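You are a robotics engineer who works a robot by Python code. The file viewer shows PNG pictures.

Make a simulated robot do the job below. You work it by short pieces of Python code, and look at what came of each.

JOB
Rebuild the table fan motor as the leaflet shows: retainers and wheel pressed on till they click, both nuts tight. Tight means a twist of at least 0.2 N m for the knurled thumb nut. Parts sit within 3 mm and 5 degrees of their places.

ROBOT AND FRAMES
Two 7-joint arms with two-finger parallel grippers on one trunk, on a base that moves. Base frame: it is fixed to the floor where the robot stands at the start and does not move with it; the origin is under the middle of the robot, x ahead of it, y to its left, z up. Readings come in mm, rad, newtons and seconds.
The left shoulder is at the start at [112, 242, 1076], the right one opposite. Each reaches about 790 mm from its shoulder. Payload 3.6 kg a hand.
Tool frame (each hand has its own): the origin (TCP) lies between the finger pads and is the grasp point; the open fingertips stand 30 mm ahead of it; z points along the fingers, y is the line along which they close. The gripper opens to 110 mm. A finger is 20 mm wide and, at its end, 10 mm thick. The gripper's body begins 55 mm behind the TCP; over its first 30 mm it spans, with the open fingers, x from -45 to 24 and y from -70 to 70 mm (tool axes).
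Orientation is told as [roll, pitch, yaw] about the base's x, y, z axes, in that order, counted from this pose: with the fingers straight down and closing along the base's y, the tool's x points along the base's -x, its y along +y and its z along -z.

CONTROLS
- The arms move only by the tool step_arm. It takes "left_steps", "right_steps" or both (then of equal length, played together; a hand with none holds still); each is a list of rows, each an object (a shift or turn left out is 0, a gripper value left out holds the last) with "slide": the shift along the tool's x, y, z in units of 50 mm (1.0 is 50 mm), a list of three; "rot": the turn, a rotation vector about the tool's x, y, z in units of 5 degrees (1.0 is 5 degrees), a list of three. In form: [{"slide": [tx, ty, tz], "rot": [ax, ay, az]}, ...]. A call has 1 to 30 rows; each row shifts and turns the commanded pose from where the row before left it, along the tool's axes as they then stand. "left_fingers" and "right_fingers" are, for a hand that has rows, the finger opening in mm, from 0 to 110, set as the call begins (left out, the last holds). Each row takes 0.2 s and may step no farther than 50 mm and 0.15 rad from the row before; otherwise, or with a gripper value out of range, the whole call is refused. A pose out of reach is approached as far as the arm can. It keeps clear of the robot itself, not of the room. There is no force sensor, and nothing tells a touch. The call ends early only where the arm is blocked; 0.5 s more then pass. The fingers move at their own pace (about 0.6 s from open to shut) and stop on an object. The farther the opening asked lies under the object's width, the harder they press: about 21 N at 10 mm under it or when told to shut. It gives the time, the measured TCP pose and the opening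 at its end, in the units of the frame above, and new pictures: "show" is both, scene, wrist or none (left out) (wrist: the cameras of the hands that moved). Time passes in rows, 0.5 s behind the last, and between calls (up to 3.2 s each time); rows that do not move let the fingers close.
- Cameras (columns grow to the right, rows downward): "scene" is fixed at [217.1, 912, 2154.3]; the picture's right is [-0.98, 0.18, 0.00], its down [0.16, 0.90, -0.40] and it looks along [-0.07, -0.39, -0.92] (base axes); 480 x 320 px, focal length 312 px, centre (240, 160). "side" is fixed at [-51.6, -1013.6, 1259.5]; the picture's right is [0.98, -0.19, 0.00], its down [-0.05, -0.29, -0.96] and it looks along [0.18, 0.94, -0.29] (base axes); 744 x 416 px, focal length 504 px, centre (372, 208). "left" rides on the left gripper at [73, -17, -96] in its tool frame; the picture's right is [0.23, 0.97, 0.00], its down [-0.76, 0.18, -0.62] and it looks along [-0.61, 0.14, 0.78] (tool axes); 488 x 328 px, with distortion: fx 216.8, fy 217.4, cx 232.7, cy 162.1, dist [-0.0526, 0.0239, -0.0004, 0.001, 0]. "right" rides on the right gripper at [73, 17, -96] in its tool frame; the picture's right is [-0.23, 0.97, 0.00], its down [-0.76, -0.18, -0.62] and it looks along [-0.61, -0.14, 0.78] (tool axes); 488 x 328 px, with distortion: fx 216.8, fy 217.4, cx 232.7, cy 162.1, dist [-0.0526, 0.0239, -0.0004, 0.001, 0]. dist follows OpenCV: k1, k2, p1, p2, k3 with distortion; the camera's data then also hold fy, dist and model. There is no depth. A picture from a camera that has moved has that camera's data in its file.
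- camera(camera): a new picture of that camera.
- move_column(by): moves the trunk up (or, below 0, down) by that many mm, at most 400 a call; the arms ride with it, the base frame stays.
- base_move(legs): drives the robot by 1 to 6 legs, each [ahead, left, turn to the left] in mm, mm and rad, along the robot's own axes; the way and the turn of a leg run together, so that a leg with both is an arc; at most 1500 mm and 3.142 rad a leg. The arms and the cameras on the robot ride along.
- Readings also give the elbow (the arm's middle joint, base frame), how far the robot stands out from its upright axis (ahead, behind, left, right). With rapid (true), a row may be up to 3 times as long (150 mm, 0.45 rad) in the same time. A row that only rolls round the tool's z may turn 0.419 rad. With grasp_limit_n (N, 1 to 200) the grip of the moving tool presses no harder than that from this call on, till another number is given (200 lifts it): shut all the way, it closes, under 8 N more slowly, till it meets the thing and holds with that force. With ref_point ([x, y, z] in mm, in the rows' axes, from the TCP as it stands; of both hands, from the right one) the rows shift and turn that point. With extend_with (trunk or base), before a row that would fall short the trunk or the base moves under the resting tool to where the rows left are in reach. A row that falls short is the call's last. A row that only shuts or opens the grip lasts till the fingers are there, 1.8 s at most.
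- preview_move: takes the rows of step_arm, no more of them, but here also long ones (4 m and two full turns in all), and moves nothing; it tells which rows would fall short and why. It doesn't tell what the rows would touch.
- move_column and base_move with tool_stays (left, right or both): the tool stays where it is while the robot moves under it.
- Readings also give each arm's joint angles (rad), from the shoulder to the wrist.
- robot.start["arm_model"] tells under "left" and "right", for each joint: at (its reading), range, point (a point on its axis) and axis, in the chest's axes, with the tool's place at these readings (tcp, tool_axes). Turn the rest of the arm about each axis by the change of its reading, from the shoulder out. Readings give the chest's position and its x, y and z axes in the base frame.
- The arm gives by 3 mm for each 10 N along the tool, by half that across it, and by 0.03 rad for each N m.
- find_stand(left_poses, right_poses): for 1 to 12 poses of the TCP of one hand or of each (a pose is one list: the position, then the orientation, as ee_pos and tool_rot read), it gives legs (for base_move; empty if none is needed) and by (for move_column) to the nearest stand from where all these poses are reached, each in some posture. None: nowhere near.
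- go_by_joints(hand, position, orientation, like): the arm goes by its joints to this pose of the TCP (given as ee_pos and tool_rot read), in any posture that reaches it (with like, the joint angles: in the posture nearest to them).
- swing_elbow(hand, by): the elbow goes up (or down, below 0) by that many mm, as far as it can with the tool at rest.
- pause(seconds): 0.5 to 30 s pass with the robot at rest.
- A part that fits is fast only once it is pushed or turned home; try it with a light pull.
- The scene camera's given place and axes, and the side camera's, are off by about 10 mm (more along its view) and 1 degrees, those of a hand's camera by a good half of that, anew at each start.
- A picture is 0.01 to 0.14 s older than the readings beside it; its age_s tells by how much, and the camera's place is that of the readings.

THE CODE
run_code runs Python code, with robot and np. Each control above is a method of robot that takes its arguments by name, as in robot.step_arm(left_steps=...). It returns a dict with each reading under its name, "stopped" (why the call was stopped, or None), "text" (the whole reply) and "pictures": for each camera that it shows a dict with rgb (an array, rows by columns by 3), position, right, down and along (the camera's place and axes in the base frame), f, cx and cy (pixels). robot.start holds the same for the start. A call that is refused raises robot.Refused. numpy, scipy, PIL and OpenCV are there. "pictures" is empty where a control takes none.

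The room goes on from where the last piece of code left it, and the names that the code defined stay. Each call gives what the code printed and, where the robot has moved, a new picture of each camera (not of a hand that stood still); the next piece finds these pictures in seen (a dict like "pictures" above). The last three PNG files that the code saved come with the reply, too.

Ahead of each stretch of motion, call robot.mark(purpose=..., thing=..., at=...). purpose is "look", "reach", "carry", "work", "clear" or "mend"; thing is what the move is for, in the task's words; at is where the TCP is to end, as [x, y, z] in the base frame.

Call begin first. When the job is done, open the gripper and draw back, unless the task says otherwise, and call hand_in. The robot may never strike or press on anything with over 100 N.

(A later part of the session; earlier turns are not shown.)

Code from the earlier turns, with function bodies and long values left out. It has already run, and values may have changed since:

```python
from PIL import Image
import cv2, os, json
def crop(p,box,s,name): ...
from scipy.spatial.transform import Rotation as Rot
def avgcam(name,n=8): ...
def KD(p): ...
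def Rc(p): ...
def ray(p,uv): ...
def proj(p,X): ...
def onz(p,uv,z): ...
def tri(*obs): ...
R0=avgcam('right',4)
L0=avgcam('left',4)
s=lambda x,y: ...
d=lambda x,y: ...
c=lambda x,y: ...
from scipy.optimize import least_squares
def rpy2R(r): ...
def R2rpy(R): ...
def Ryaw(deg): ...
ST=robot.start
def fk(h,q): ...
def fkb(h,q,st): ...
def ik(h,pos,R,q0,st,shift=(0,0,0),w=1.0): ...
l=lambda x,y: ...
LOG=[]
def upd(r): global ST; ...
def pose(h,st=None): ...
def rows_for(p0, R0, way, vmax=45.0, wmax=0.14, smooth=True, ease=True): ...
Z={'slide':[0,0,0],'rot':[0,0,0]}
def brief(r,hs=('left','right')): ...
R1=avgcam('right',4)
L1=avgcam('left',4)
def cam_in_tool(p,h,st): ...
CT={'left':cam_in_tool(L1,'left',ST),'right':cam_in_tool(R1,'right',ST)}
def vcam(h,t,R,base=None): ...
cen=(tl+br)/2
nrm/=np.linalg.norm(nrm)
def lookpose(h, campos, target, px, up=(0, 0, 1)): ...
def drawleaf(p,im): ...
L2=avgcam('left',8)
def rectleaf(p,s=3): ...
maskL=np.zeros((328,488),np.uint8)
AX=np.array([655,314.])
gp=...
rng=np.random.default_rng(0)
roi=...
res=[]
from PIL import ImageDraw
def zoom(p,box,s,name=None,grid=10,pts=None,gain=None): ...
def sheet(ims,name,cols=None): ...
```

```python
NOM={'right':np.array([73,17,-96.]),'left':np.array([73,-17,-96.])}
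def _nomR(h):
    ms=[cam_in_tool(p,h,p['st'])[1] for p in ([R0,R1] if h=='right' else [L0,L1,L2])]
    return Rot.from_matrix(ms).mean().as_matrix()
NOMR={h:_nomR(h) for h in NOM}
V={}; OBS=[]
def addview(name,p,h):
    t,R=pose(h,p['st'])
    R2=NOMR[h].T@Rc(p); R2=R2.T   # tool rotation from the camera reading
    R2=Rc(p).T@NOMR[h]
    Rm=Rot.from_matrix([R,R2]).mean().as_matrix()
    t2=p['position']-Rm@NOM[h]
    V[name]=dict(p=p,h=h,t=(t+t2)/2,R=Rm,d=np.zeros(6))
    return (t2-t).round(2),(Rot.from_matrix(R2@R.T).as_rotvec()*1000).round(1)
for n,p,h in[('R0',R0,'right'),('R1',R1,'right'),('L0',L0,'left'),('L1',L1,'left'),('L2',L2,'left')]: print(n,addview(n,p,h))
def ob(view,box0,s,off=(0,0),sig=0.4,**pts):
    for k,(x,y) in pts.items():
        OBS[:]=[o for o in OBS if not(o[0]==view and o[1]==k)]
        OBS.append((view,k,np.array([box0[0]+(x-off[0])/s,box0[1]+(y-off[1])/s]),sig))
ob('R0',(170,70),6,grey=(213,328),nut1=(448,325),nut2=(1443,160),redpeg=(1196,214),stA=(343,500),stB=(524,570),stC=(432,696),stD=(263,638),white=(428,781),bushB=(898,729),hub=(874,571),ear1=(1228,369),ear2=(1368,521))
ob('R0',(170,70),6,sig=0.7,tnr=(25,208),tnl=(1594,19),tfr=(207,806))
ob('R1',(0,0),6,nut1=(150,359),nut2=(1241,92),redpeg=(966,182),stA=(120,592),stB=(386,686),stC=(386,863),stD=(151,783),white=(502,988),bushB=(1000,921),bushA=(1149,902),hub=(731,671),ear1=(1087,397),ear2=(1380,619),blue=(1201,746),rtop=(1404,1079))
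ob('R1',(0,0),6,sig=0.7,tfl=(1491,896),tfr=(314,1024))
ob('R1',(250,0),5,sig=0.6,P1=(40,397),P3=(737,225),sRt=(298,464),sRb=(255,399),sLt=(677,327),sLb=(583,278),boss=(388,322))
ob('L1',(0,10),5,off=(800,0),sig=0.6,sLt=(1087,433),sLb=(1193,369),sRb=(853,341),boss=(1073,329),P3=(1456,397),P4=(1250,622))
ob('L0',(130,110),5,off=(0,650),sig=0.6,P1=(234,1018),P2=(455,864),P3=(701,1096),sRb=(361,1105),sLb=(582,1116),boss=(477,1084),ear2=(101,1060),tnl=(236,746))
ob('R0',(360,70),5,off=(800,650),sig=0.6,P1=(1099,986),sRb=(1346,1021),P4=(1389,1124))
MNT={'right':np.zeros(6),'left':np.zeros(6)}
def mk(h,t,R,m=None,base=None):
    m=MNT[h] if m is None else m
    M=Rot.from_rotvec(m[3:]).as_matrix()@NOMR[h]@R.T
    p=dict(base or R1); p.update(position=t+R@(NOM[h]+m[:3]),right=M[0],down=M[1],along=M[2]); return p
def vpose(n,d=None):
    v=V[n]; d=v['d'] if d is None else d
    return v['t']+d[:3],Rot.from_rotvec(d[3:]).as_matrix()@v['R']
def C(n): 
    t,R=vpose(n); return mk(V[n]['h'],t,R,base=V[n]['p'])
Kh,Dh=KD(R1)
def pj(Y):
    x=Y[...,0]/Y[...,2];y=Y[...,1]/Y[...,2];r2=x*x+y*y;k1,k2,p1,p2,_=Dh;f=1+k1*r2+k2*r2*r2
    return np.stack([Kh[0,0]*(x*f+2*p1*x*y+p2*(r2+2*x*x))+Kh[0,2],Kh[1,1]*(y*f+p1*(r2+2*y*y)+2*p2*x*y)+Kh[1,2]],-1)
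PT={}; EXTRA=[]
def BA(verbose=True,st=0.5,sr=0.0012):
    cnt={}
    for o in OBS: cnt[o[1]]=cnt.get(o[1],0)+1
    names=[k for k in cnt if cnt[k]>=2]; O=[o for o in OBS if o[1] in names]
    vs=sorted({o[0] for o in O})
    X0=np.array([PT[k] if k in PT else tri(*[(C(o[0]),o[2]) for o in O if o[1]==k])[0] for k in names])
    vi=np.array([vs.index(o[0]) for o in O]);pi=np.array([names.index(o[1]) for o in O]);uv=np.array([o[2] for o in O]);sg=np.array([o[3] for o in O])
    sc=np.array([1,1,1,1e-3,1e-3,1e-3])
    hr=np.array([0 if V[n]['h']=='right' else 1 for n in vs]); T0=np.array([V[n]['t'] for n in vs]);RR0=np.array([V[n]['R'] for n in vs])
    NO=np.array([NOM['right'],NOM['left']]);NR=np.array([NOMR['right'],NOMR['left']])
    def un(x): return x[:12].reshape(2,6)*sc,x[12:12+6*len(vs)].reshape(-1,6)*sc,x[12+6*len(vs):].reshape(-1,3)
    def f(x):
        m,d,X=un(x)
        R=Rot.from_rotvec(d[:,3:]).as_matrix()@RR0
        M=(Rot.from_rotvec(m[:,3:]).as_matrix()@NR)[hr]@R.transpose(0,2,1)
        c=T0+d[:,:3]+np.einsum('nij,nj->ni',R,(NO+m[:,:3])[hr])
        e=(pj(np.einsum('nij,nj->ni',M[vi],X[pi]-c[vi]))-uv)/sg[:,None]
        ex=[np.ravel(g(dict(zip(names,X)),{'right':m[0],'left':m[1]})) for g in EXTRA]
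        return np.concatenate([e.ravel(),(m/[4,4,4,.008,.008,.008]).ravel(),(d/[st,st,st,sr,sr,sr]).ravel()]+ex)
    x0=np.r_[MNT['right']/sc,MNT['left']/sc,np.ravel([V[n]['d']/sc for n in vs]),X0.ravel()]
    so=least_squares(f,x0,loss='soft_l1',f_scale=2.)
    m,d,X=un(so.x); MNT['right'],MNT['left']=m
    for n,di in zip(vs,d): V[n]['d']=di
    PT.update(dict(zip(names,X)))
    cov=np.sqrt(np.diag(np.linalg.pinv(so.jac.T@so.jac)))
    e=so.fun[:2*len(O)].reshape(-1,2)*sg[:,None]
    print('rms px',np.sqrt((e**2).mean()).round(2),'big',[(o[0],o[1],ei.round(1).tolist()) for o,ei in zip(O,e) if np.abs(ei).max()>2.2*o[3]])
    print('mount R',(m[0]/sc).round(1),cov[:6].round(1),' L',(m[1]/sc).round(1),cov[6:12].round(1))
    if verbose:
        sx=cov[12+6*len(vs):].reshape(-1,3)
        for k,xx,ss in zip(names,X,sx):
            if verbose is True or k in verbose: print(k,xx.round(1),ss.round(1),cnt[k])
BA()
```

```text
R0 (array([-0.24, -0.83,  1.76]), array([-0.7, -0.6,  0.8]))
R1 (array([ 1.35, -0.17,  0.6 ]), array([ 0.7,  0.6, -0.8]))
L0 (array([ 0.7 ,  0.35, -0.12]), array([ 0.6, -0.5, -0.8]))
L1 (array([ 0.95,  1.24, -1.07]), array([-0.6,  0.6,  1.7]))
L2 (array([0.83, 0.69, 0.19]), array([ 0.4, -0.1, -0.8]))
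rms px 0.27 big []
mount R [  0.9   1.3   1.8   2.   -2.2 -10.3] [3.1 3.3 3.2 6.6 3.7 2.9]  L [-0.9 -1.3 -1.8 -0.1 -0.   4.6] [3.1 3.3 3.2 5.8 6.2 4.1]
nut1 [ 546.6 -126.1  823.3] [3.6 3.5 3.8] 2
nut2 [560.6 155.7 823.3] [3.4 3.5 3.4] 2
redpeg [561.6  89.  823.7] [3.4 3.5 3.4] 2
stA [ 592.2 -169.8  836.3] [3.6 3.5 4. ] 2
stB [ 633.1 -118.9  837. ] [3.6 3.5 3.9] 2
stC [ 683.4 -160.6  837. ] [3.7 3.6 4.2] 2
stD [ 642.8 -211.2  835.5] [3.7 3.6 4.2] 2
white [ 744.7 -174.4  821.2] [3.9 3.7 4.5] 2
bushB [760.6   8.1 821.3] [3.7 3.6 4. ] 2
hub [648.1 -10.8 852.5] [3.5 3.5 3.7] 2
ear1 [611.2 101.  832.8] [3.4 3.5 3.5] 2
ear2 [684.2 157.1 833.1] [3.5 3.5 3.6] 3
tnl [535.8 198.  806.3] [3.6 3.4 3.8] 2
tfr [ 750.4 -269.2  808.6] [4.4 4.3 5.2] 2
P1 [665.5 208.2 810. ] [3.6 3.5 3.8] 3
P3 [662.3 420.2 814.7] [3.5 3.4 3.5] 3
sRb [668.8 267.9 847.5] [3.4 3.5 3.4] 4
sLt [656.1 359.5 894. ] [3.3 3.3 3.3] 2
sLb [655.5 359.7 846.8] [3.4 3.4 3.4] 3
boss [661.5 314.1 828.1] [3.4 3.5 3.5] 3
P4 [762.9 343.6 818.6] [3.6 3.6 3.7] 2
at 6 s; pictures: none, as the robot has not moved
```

```python
CMD={'left':pose('left'),'right':pose('right')}
def step(right=None,left=None,rf=None,lf=None,hold=0,vmax=45.,wmax=0.14,pre=0,preview=False,quiet=False,**kw):
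    rows={}
    for h,w in(('right',right),('left',left)):
        if w is not None:
            rows[h]=[dict(Z)]*pre+(rows_for(*CMD[h],w,vmax,wmax) if len(w) else [])+[dict(Z)]*hold
    n=max(len(v) for v in rows.values())
    for h in rows: rows[h]=rows[h]+[dict(Z)]*(n-len(rows[h]))
    a={h+'_steps':v for h,v in rows.items()}
    if preview:
        pv=robot.preview_move(**a); print(n,'rows:',pv['text']); return pv
    if rf is not None: a['right_fingers']=rf
    if lf is not None: a['left_fingers']=lf
    r=upd(robot.step_arm(**a,**kw))
    for h,w in(('right',right),('left',left)):
        if w: CMD[h]=(np.array(w[-1][0],float),w[-1][1])
    LOG[-1]['cmd']={h:(CMD[h][0].copy(),CMD[h][1].copy()) for h in CMD}
    if not quiet:
        for h in rows:
            t,R=pose(h)
            print(h,n,'rows',t.round(1),np.degrees(r[h+'_tool_rot']).round(1),'err',(t-CMD[h][0]).round(1),(Rot.from_matrix(R@CMD[h][1].T).as_rotvec()*1000).round(0),'gap',r[h+'_finger_gap'],'q',np.round(r[h+'_joint angles'],2),'t',r['t'],r['stopped'] or '')
    return r
def snap(name,h='right',n=4):
    p=avgcam(h,n); p['st']=ST; print(name,addview(name,p,h)); V[name]['cmd']=CMD[h]; return p
OBSP=(np.array([762,510,938.]),rpy2R(np.radians([-18,-39,-53])))
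uv=proj(vcam('left',*OBSP),roi); print(uv.min(0),uv.max(0),maskL[uv[:,1].astype(int),uv[:,0].astype(int)].any())
hov=np.array([760,8,885.])
wr=[(np.array([720,55,960.]),Ryaw(-14)),(hov,Ryaw(-20),30)]
step(right=wr,left=[OBSP+(20,)],wmax=0.1,preview=True)
robot.mark(purpose='reach',thing='first bush',at=hov.tolist())
r=step(right=wr,left=[OBSP+(20,)],wmax=0.1,rf=32)
snap('R2'); snap('L3','left')
zoom(V['R2']['p'],(100,0,488,230),4,'a.png'); zoom(V['L3']['p'],(0,0,200,200),6,'b.png')
```

```text
[24.51024872 14.04840671] [142.16159103 151.43336041] False
9 rows: every row is in reach
right 9 rows [761.5   9.  886.6] [  0.1   0.2 -19.9] err [1.5 1.  1.6] [2. 3. 1.] gap 32.3 q [ 2.06  0.83 -1.91  1.58 -1.93  1.69 -2.6 ] t 8.7 
left 9 rows [761.5 509.4 938.3] [-18.  -38.9 -52.9] err [-0.5 -0.6  0.3] [1. 1. 1.] gap 110.0 q [ 1.39  0.91 -0.92  1.65  2.3  -1.59  0.07] t 8.7 
R2 (array([-3.  , -1.82, -0.22]), array([0.1, 0.3, 0.9]))
L3 (array([ 0.71,  1.59, -0.41]), array([-3.1, -0.9, -0.4]))
at 9 s; pictures: scene, right, left, side, a.png, b.png
```

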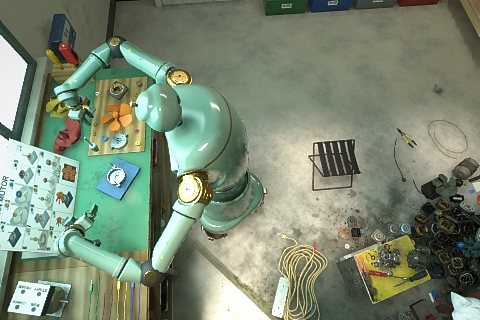

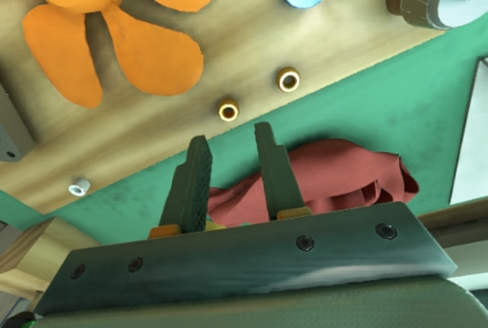

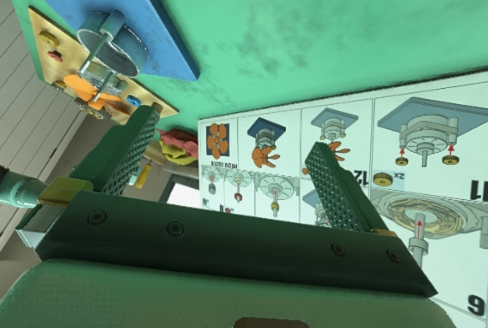

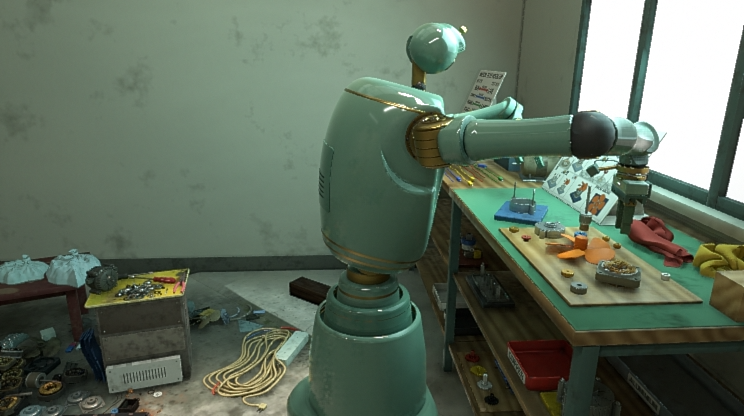

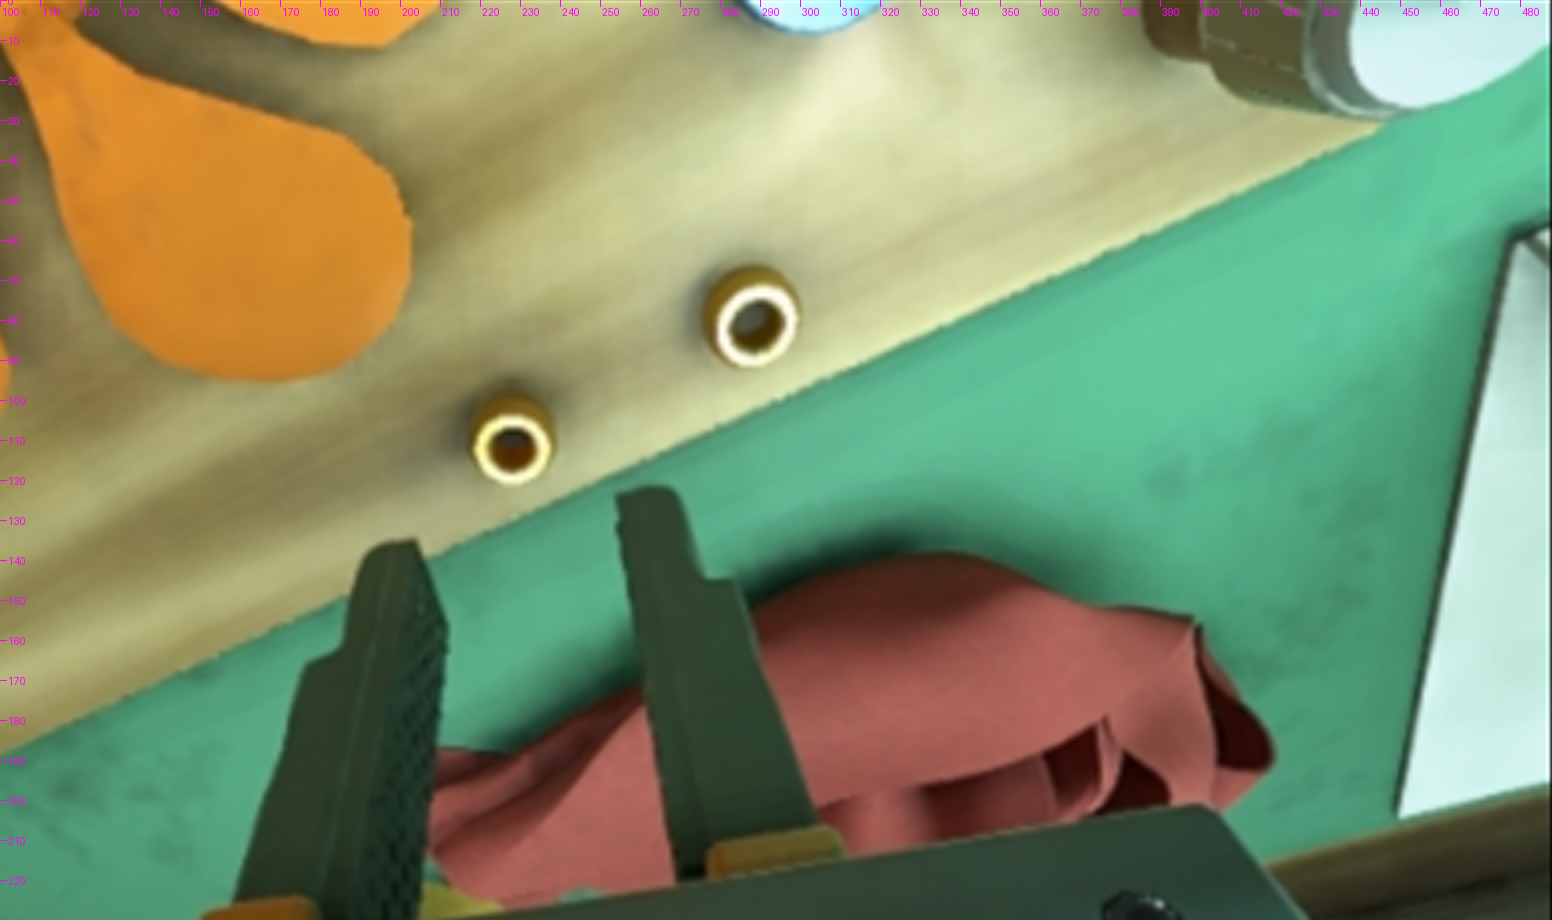

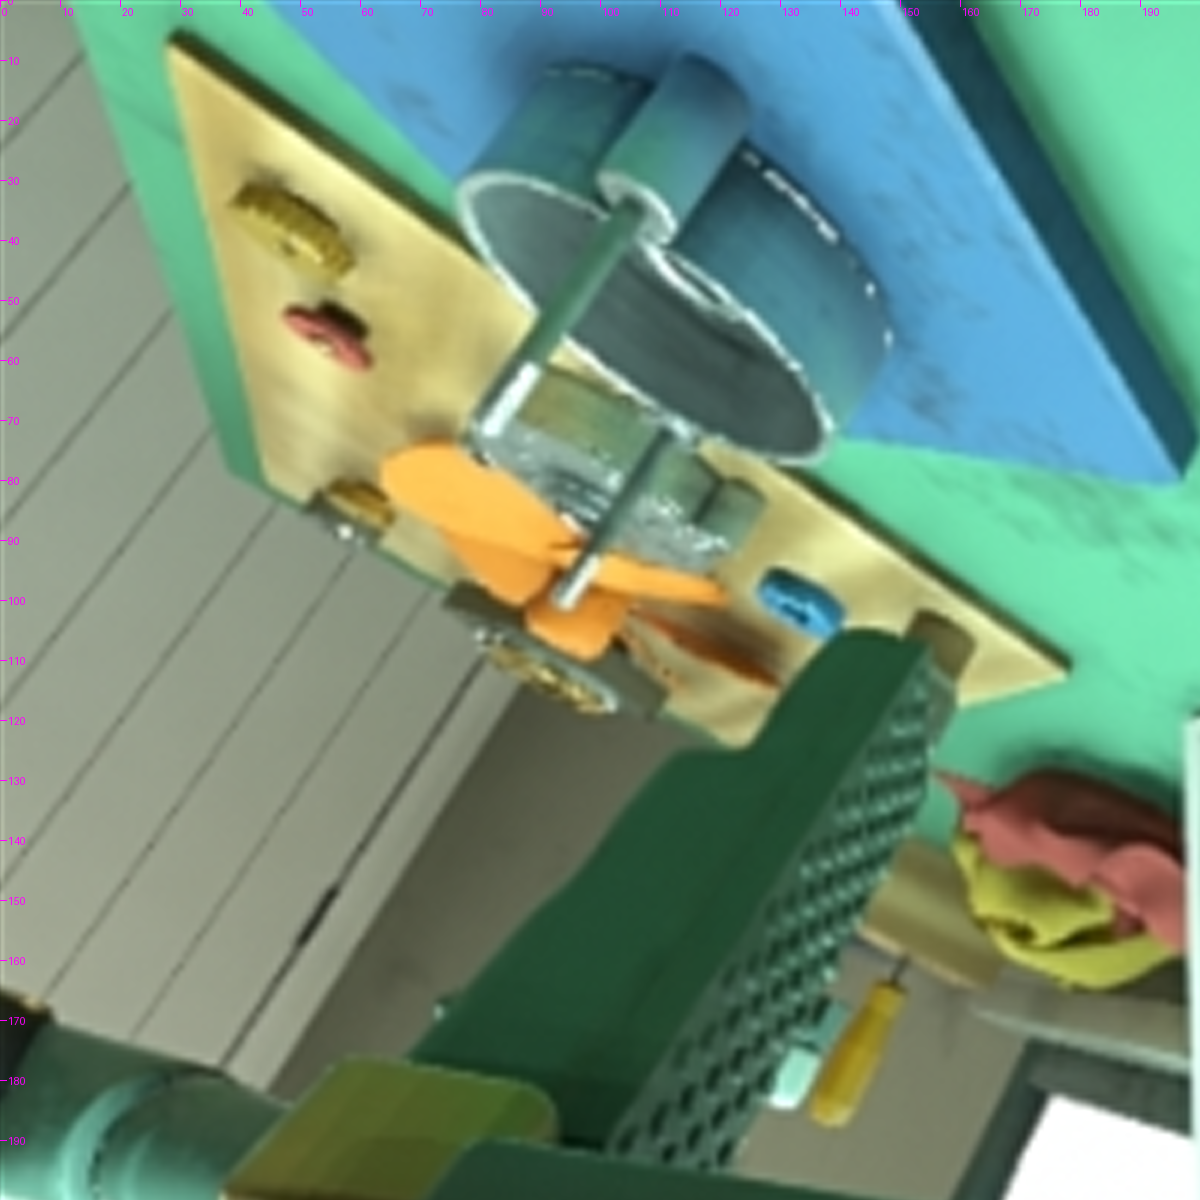

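```python
R2=V['R2']['p']
sheet([zoom(R1,(125,135,175,185),12),zoom(R1,(305,100,355,150),12),zoom(R2,(170,125,220,175),12),zoom(R2,(245,110,295,160),12)],'a.png',2)
sheet([zoom(R2,(210,90,250,130),12),zoom(R2,(268,60,308,100),12),zoom(R2,(60,165,100,205),12),zoom(R2,(0,135,40,175),12)],'b.png',2)
sheet([zoom(R0,(125,135,175,185),12,gain=0.6),zoom(R2,(170,125,220,175),12,gain=0.6)],'c.png',2)
```

```text
at 9 s; pictures: a.png, b.png, c.png
```

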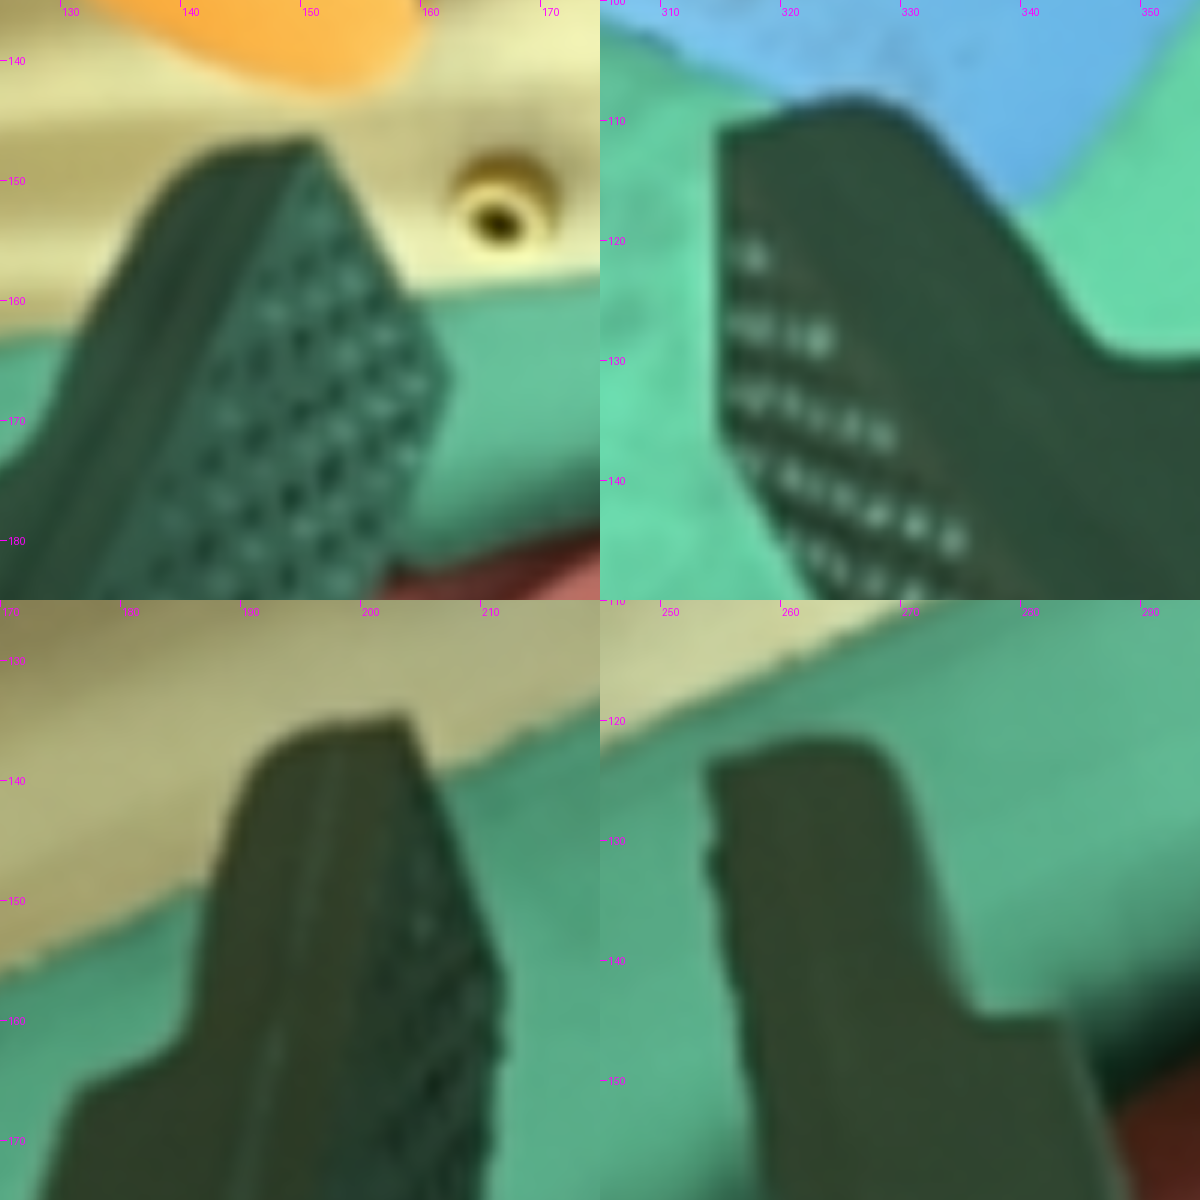

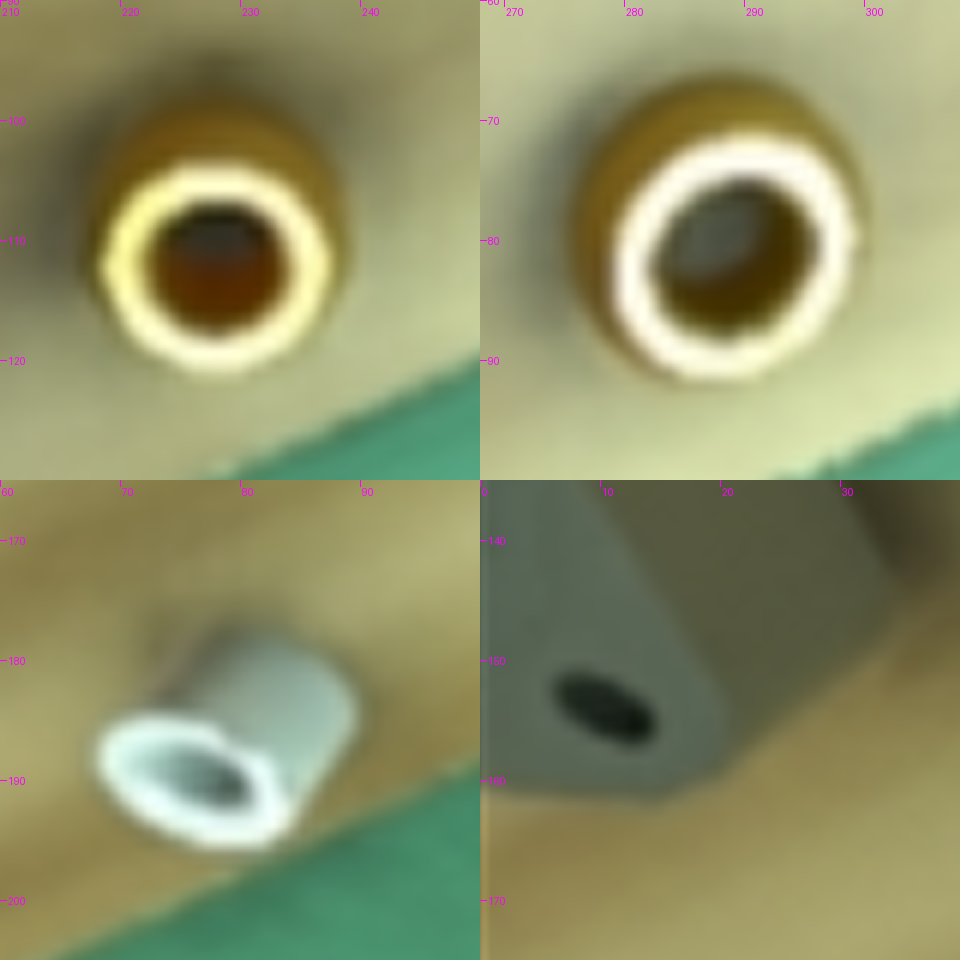

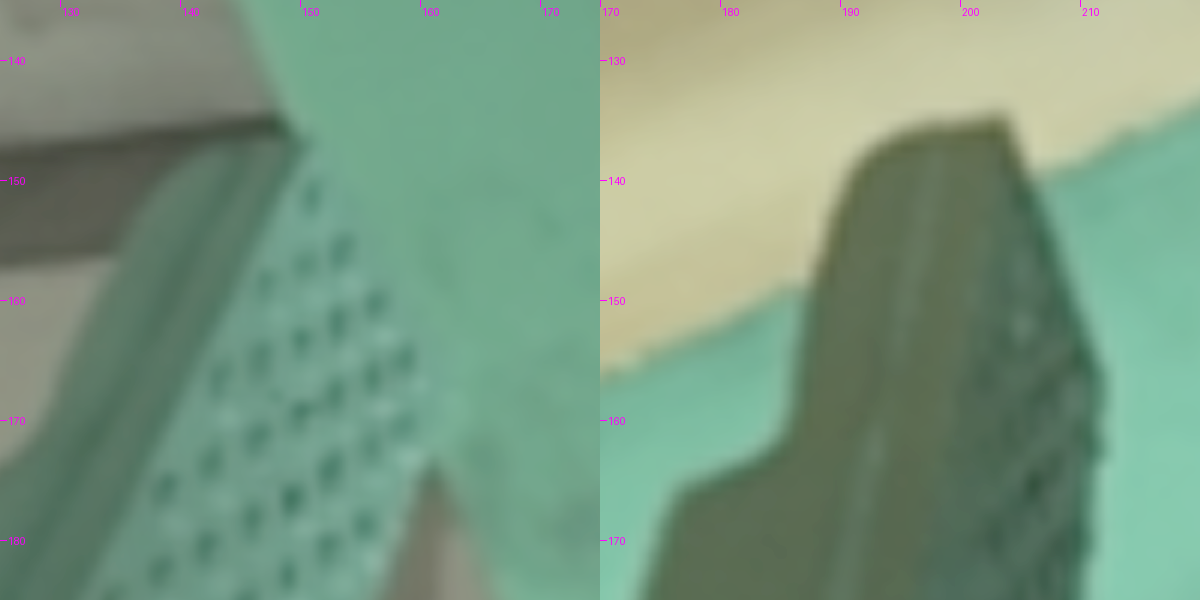

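```python
FING=[(1,-55,151.4,146.2),(-1,-55,162.75,166.4),(1,55,314.75,110.7),(-1,55,314.75,136.7),(1,-16.15,204.1,134.2),(-1,-16.15,212.2,156.5),(1,16.15,253.6,123.75)]
FING=np.array(FING)
def toolproj(h,X,m=None):
    m=MNT[h] if m is None else m
    M=Rot.from_rotvec(m[3:]).as_matrix()@NOMR[h]
    return pj((np.array(X,float)-NOM[h]-m[:3])@M.T)
def fres(m,w,dg=0):
    X=np.c_[FING[:,0]*w,FING[:,1]+np.sign(FING[:,1])*dg,np.full(len(FING),30.)]
    return (toolproj('right',X,m)-FING[:,2:])
so=least_squares(lambda x:np.r_[fres(x[:6]*[1,1,1,1e-3,1e-3,1e-3],x[6],x[7]).ravel()/0.3,x[:6]/[4,4,4,8,8,8],x[7]/0.5],np.r_[np.zeros(6),9,0])
print(so.x.round(2),(so.fun[:14]*0.3).round(2))
FW,FDG=so.x[6:8]
EXTRA[:]=[lambda P,m:fres(m['right'],FW,FDG)/0.35]
def fuse(name):
    v=V[name];c=v['cmd'];v['t']=(2*v['t']+c[0])/3;v['R']=Rot.from_matrix([v['R'],c[1]]).mean(weights=[2,1]).as_matrix()
fuse('R2');fuse('L3')
print(proj(C('R2'),np.array([PT['stB'],PT['stC']])))
ob('R2',(210,90),12,sig=0.3,bushB=(216,268)); ob('R2',(268,60),12,off=(480,0),sig=0.3,bushA=(735,257))
ob('R2',(60,165),12,off=(0,480),white=(195,781)); ob('R2',(0,135),12,off=(480,480),stC=(604,707))
ob('L3',(0,0),6,sig=0.6,sLt=(485,428),sLb=(637,207),sRt=(563,602),sRb=(672,428),nut2=(289,246),redpeg=(325,340),P4=(1183,481),tnl=(168,45),tfl=(1068,678),blue=(799,611))
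BA(st=0.6)
for n in V: print(n,(V[n]['d']*[1,1,1,1e3,1e3,1e3]).round(1))
```

```text
[ 5.27  1.8   0.99 -3.98  0.79 -6.21  9.55  0.58] [-0.18 -0.35  0.05  0.06 -0.09  0.22  0.13 -0.26  0.03  0.14  0.18  0.13
 -0.09  0.02]
[[-45.52230047  72.53328948]
 [ 12.8858216  154.84253063]]
rms px 0.29 big []
mount R [ 5.8  1.6  1.2 -0.6 -1.2 -9. ] [0.4 0.4 0.3 2.7 2.2 1.7]  L [ 4.6 -3.5 -2.5 -0.8 -4.6  3.9] [1.5 1.8 1.8 3.9 3.9 3.2]
nut1 [ 540.4 -125.9  824.2] [0.8 0.9 1.3] 2
nut2 [554.5 155.7 823.4] [0.7 0.7 1.2] 3
redpeg [555.2  89.1 823.7] [0.7 0.7 1.2] 3
stA [ 585.9 -169.5  837.1] [0.9 1.1 1.3] 2
stB [ 626.9 -118.7  837.6] [0.9 1.  1.3] 2
stC [ 677.1 -160.3  837.1] [0.7 1.  1. ] 3
stD [ 636.5 -210.7  836.3] [1.  1.2 1.5] 2
white [ 737.2 -173.5  822.8] [0.9 1.2 1.2] 3
bushB [754.6   8.2 821.1] [0.9 0.7 1.7] 3
hub [642.  -10.7 852.7] [0.9 0.8 1.3] 2
ear1 [605.1 101.  833. ] [0.8 0.7 1.3] 2
ear2 [678.1 157.1 833.1] [1.  0.7 1.5] 3
tnl [529.9 196.7 808.6] [0.9 1.1 1.3] 3
tfr [ 743.8 -268.6  809.2] [2.3 2.6 2.7] 2
bushA [758.3  59.4 822.9] [1.2 0.6 2.3] 2
blue [709.9  93.4 819.9] [1.1 1.1 1.8] 2
tfl [792.3 166.9 810.3] [1.4 1.6 1.8] 2
P1 [659.4 208.2 810.1] [1.3 1.  2. ] 3
P3 [655.9 419.8 815.5] [1.1 1.1 1.7] 3
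sRt [662.7 267.1 895.8] [0.8 0.9 1.2] 2
sRb [662.6 267.9 847.3] [0.8 0.8 1.1] 5
sLt [649.6 359.2 895.3] [0.9 0.9 1.2] 3
sLb [649.4 359.3 847.7] [0.9 0.9 1.2] 4
boss [655.3 314.  828.6] [1.  0.9 1.6] 3
P4 [756.9 343.5 818. ] [1.1 1.1 1.3] 3
R0 [ 0.1  0.   0.2  0.3 -0.4 -0. ]
R1 [-0.3  0.1 -0.1  0.2  0.2 -0.8]
L0 [ 0.1 -0.1  0.1 -0.1  0.   0.2]
L1 [-0.1 -0.2 -0.   0.   0.1 -0.1]
L2 [0. 0. 0. 0. 0. 0.]
R2 [ 0.2 -0.  -0.  -0.   0.   0.2]
L3 [ 0.1  0.1 -0.1 -0.1 -0.1  0.2]
at 9 s; pictures: none, as the robot has not moved
```

```python
g=np.array([754.6,8.2,842.])
robot.mark(purpose='reach',thing='first bush',at=g.tolist())
r=step(right=[(g+[0,0,15],Ryaw(-20),30),(g,Ryaw(-20),15)])
p=snap('R3'); fuse('R3')
zoom(p,(170,80,350,180),8,'a.png',pts=proj(C('R3'),np.array([PT['bushB'],PT['bushA']])))
```

```text
right 2 rows [753.1   7.9 842.4] [  0.    0.2 -19.9] err [-1.5 -0.3  0.4] [1. 4. 1.] gap 32.3 q [ 1.97  0.84 -1.91  1.6  -1.95  1.6  -2.54] t 9.6 
R3 (array([ 0.93, -0.73,  1.74]), array([-0.4, -0.8,  1.1]))
at 10 s; pictures: scene, right, side, a.png
```

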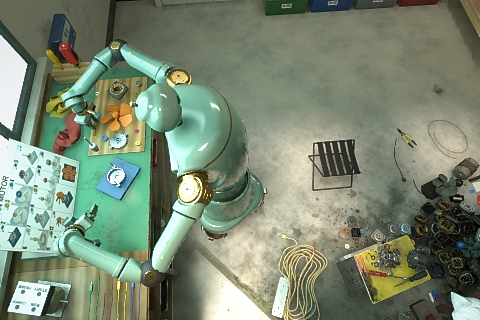

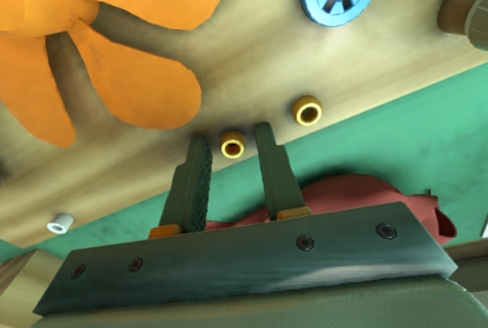

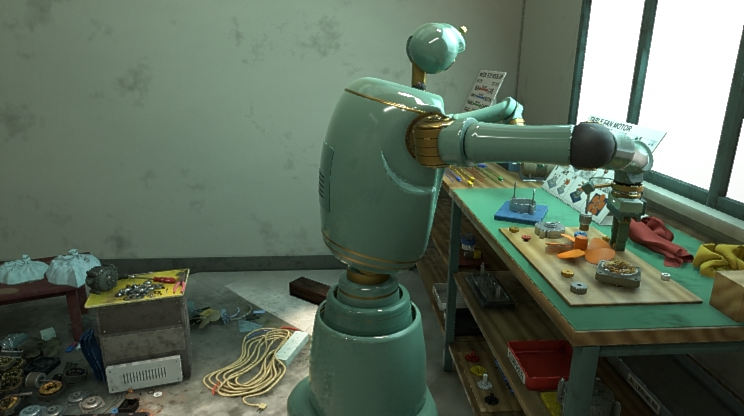

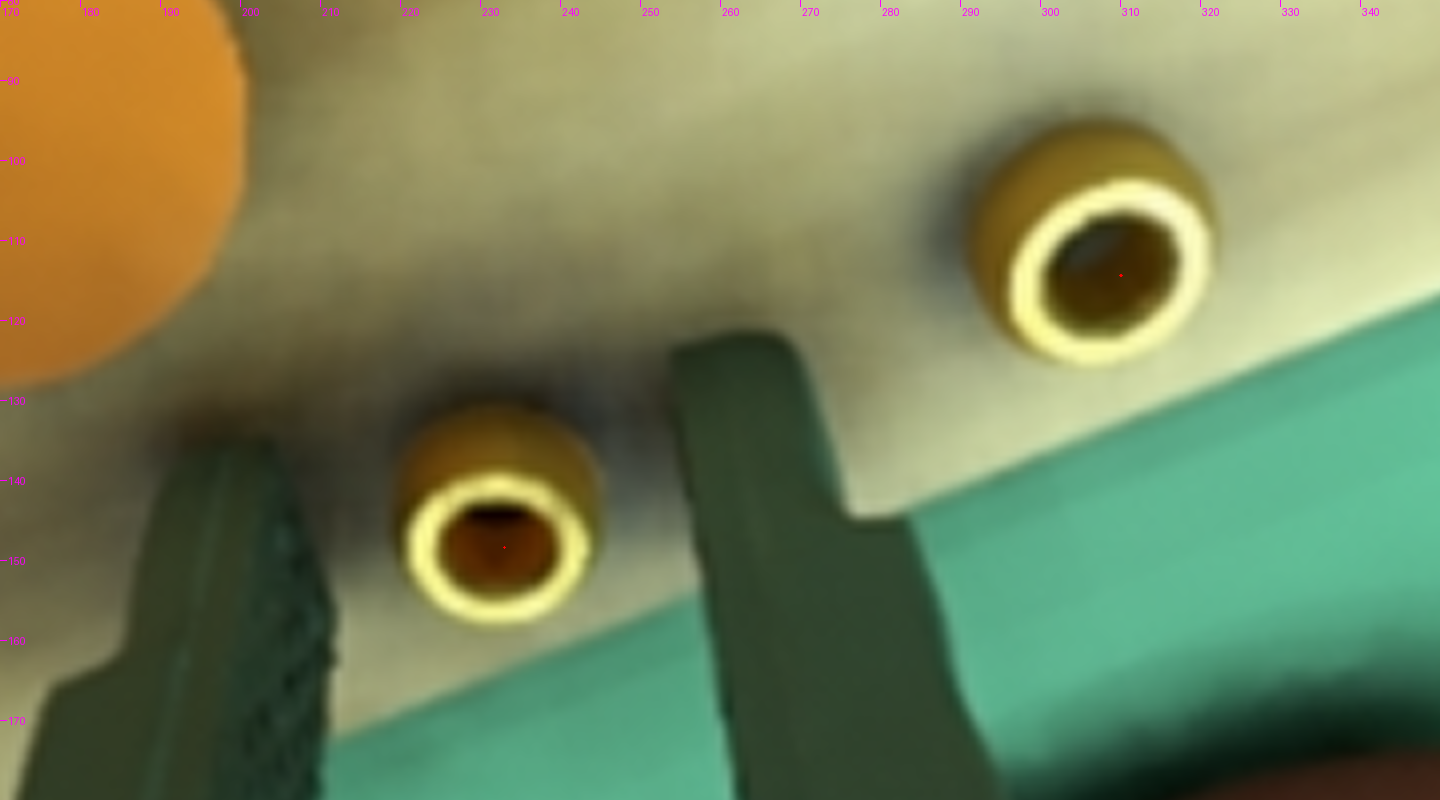

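```python
from scipy.ndimage import map_coordinates, gaussian_filter
def pjv(c,X): return pj((np.array(X,float)-c['position'])@np.array([c['right'],c['down'],c['along']]).T)
def circ(cx,cy,z,r,a=None):
    a=np.linspace(0,2*np.pi,73) if a is None else a
    return np.c_[cx+r*np.cos(a),cy+r*np.sin(a),np.full(len(a),float(z))]
def fitcirc(c,cen,r,sign=0,win=1.5,ang=(0,360),chan=None,fixr=False,n=72,it=3):
    # edge fit of a level circle at height cen[2]; sign=+1: brighter outside
    g=c['rgb'].astype(float); g=g.mean(2) if chan is None else g@np.array(chan,float)
    x,y,z=cen
    a=np.concatenate([np.radians(np.linspace(a0,a1,max(4,int(n*(a1-a0)/360)),endpoint=False)) for a0,a1 in np.reshape(ang,(-1,2))])
    for _ in range(it):
        rs=r+np.linspace(-win,win,41)
        X=np.stack([x+rs[None]*np.cos(a)[:,None],y+rs[None]*np.sin(a)[:,None],np.full((len(a),41),z)],-1)
        uv=pjv(c,X); I=map_coordinates(g,[uv[...,1],uv[...,0]],order=3,mode='nearest')
        G=np.gradient(gaussian_filter(I,(0,1.5),mode='nearest'),axis=1); G=np.abs(G) if sign==0 else G*sign
        k=G[:,2:-2].argmax(1)+2; w=G[np.arange(len(a)),k]; ok=(w>0.3*np.median(w))&(k>2)&(k<38)
        E=X[np.arange(len(a)),k][ok]
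        so=least_squares(lambda v:np.r_[np.hypot(E[:,0]-v[0],E[:,1]-v[1])-v[2],(v[2]-r)*(30 if fixr else 0)],[x,y,r],loss='soft_l1',f_scale=0.2)
        x,y,r=so.x
    return np.array([x,y,z]),r,np.sqrt(np.mean(so.fun**2)),ok.mean()
def obc(view,name,cen,r,sig=0.25,**kw):
    c=C(view); X,rr,e,fr=fitcirc(c,cen,r,**kw)
    OBS[:]=[o for o in OBS if not(o[0]==view and o[1]==name)]
    OBS.append((view,name,pjv(c,X),sig)); print(view,name,X.round(2),'r',round(rr,2),'e',round(e,2),round(fr,2)); return X
def intool(view,X):
    t,R=vpose(view); return (np.array(X)-t)@R
for v in('R2','R3'):
    for n in('bushB','bushA'): obc(v,n,np.r_[PT[n][:2],821.5],4.5,sign=1)
zoom(V['R3']['p'],(35,200,85,250),10,'a.png',pts=proj(C('R3'),PT['white']))
BA(['bushA','bushB','white'],st=0.6); print(intool('R3',PT['bushB']), vpose('R3')[0])
```

```text
R2 bushB [754.54   8.3  821.5 ] r 4.9 e 0.11 1.0
R2 bushA [759.08  59.24 821.5 ] r 4.97 e 0.13 1.0
R3 bushB [754.32   7.7  821.5 ] r 5.06 e 0.08 1.0
R3 bushA [758.86  58.72 821.5 ] r 5.09 e 0.07 1.0
rms px 0.29 big []
mount R [ 5.8  1.6  1.2 -0.5 -0.9 -8.9] [0.3 0.3 0.3 2.3 2.  1.7]  L [ 4.7 -3.5 -2.4 -0.7 -4.4  4. ] [1.5 1.7 1.8 3.8 3.8 3.2]
white [ 737.  -173.6  823.1] [0.8 1.2 1.1] 3
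bushB [754.4   8.  821.5] [0.8 0.6 1.3] 4
bushA [758.8  59.  821.8] [0.9 0.4 1.6] 3
[-0.3970395   0.12113174 21.30310517] [754.04891898   8.02322767 842.80993675]
at 10 s; pictures: a.png
```

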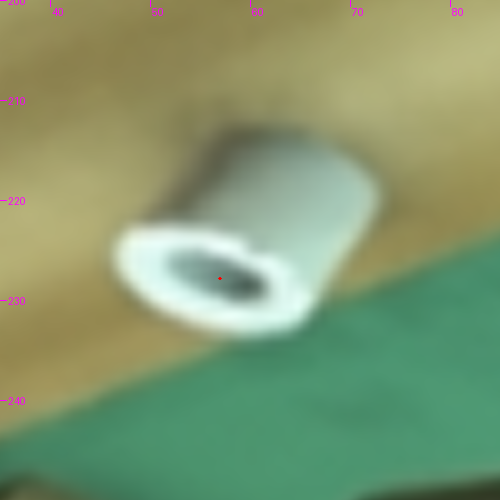

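```python
r=step(right=[],rf=0,hold=1)
print(r['right_finger_gap'])
assert 12<r['right_finger_gap']<19
hov=np.array([655.3,314,897.])
robot.mark(purpose='carry',thing='first bush',at=hov.tolist())
r=step(right=[(g+[0,0,35],Ryaw(-20),25),((730,50,945),Ryaw(-24)),((690,170,968),Ryaw(-30)),((660,285,962),Ryaw(-36)),(hov+[0,0,35],Ryaw(-37),35),(hov,Ryaw(-37),25)])
p=snap('R4'); fuse('R4'); snap('L4','left')
zoom(p,(130,20,350,190),6,'a.png',pts=proj(C('R4'),np.array([PT[k] for k in('boss','sRb','sLb','sRt','sLt')])))
```

```text
right 1 rows [753.3   8.1 842.8] [  0.    0.2 -19.9] err [-1.3 -0.1  0.8] [1. 4. 1.] gap 16.8 q [ 1.97  0.84 -1.91  1.6  -1.95  1.6  -2.54] t 10.3 
16.8
right 12 rows [654.2 314.7 896.2] [  0.1  -0.2 -36.9] err [-1.1  0.7 -0.8] [-1. -3.  2.] gap 16.8 q [ 1.99  0.17 -1.71  1.71 -1.97  1.74 -1.52] t 13.1 
R4 (array([0.19, 0.5 , 0.21]), array([-0.2,  4.1,  1. ]))
L4 (array([ 0.57,  1.58, -0.35]), array([-2.9, -3. , -0.2]))
at 13 s; pictures: scene, right, side, a.png
```

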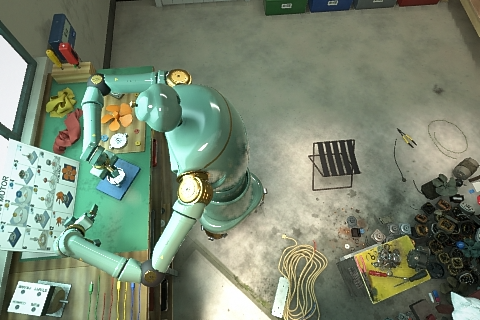

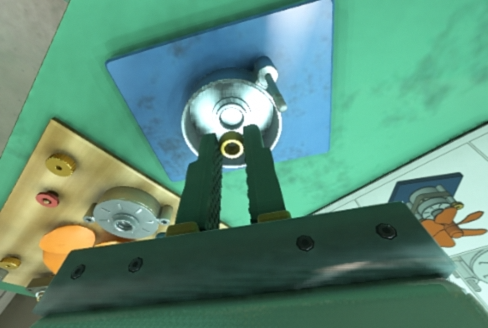

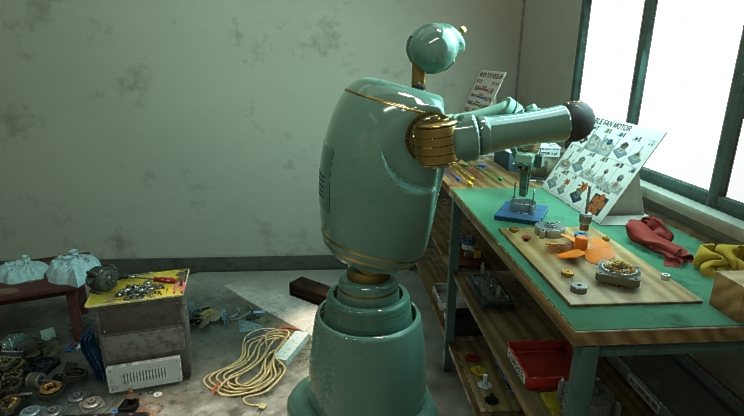

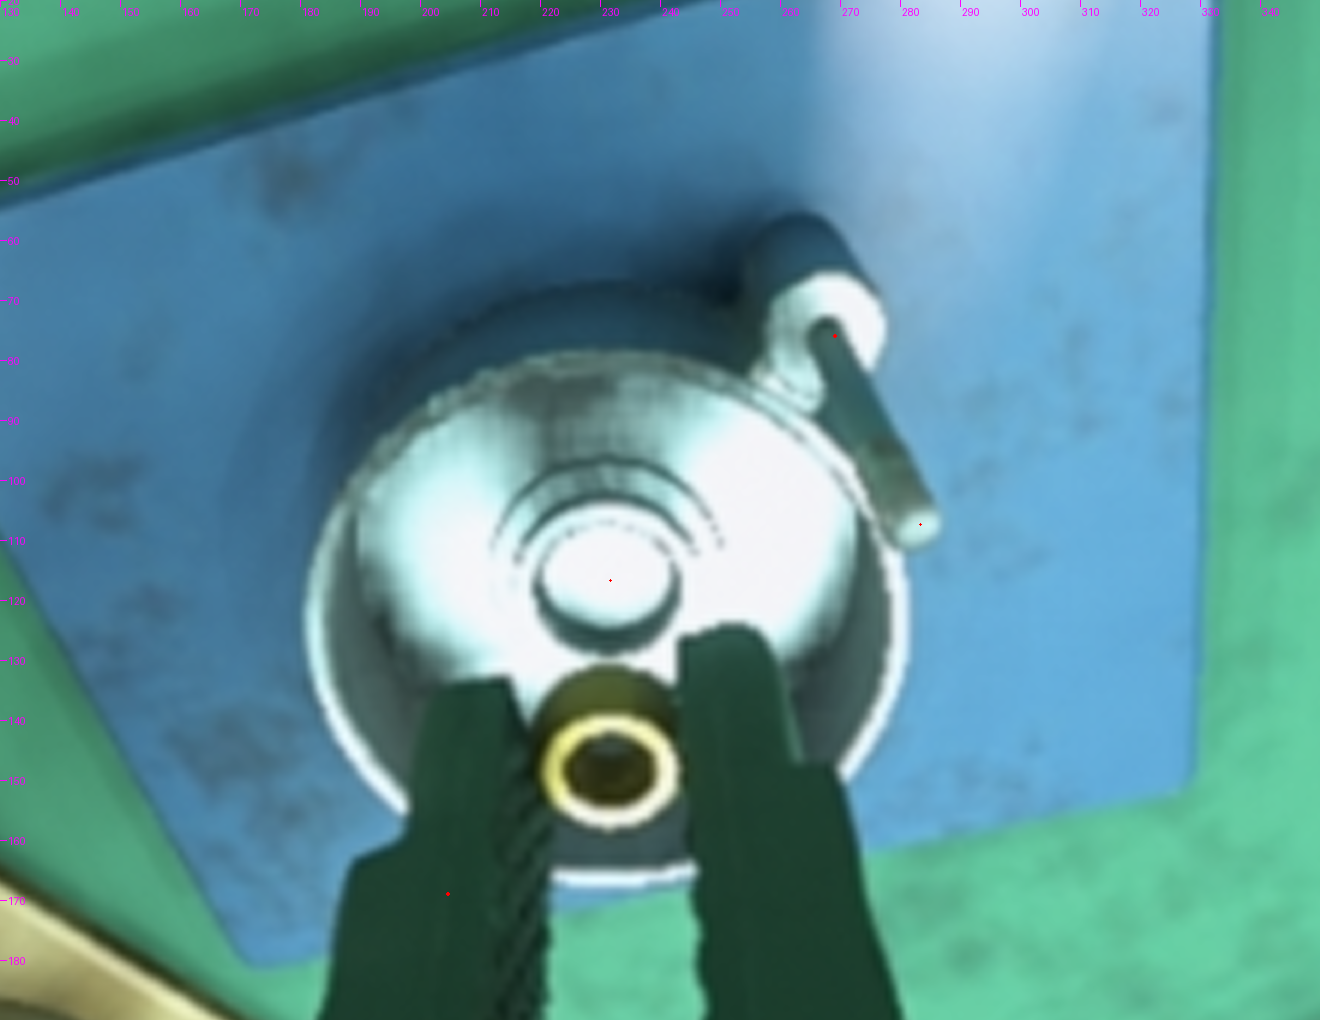

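```python
def ortho(c,cen,half,s=8,z=None,marks=None):
    # top view on the level plane z ; picture up=+x, left=+y
    z=cen[2] if z is None else z
    k=np.arange(-half*s,half*s+1)/s
    X=np.stack([cen[0]-k[:,None]+0*k[None],cen[1]-k[None]+0*k[:,None],np.full((len(k),len(k)),float(z))],-1)
    m=pjv(c,X).astype(np.float32)
    im=Image.fromarray(cv2.remap(c['rgb'],m[...,0],m[...,1],cv2.INTER_CUBIC)); dr=ImageDraw.Draw(im)
    for (x,y,r_) in (marks or []):
        u=(cen[1]-y+half)*s;v=(cen[0]-x+half)*s; dr.ellipse([u-r_*s,v-r_*s,u+r_*s,v+r_*s],outline=(255,0,0))
    return im
def elev(c,cen,w,z0,z1,s=6,lines=None,vl=(0,),gain=None):
    # upright view on the vertical plane through cen that faces the camera
    d=np.r_[np.array(cen[:2])-c['position'][:2],0]; d/=np.linalg.norm(d); e=np.array([d[1],-d[0],0])
    k=np.arange(-w*s,w*s+1)/s; zz=z1-np.arange((z1-z0)*s+1)/s
    X=np.r_[cen[:2],0]+k[None,:,None]*e+zz[:,None,None]*np.array([0,0,1.])
    m=pjv(c,X).astype(np.float32)
    o=cv2.remap(c['rgb'],m[...,0],m[...,1],cv2.INTER_CUBIC)
    if gain: o=(255*(o/255.)**gain).astype(np.uint8)
    im=Image.fromarray(o); dr=ImageDraw.Draw(im)
    for z in range(-(-int(z0)//10)*10,int(z1),10):
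        dr.line([(0,(z1-z)*s),(8,(z1-z)*s)],fill=(255,0,255)); dr.text((10,(z1-z)*s-5),str(z),fill=(255,0,255))
    for a in vl:
        for y in range(0,im.height,12): dr.line([((w+a)*s,y),((w+a)*s,y+2)],fill=(255,0,0))
    for (x,y,z,r_) in (lines or []):
        Q=circ(x,y,z,r_); dq=Q-c['position']; tq=((np.r_[cen[:2],0]-c['position'])@d)/(dq@d); Q=c['position']+dq*tq[:,None]
        for q in Q[::2]: dr.point((((q-np.r_[cen[:2],0])@e+w)*s,(z1-q[2])*s),fill=(255,0,0))
    return im
ob('R4',(130,20),6,sLt=(917,523),sLb=(827,332))
sheet([ortho(C(v),(655.7,313.5,847.5),58,4,marks=[(655.7,313.5,38)]) for v in('R1','R4','L1','L0','L3','R0')],'a.png',3)
zoom(V['R4']['p'],(0,0,340,290),4,'b.png',pts=proj(C('R4'),np.array(list(PT.values()))))
elev(C('L4'),(655.7,313.5),70,810,960,6).save('c.png')
```

```text
at 13 s; pictures: a.png, b.png, c.png
```

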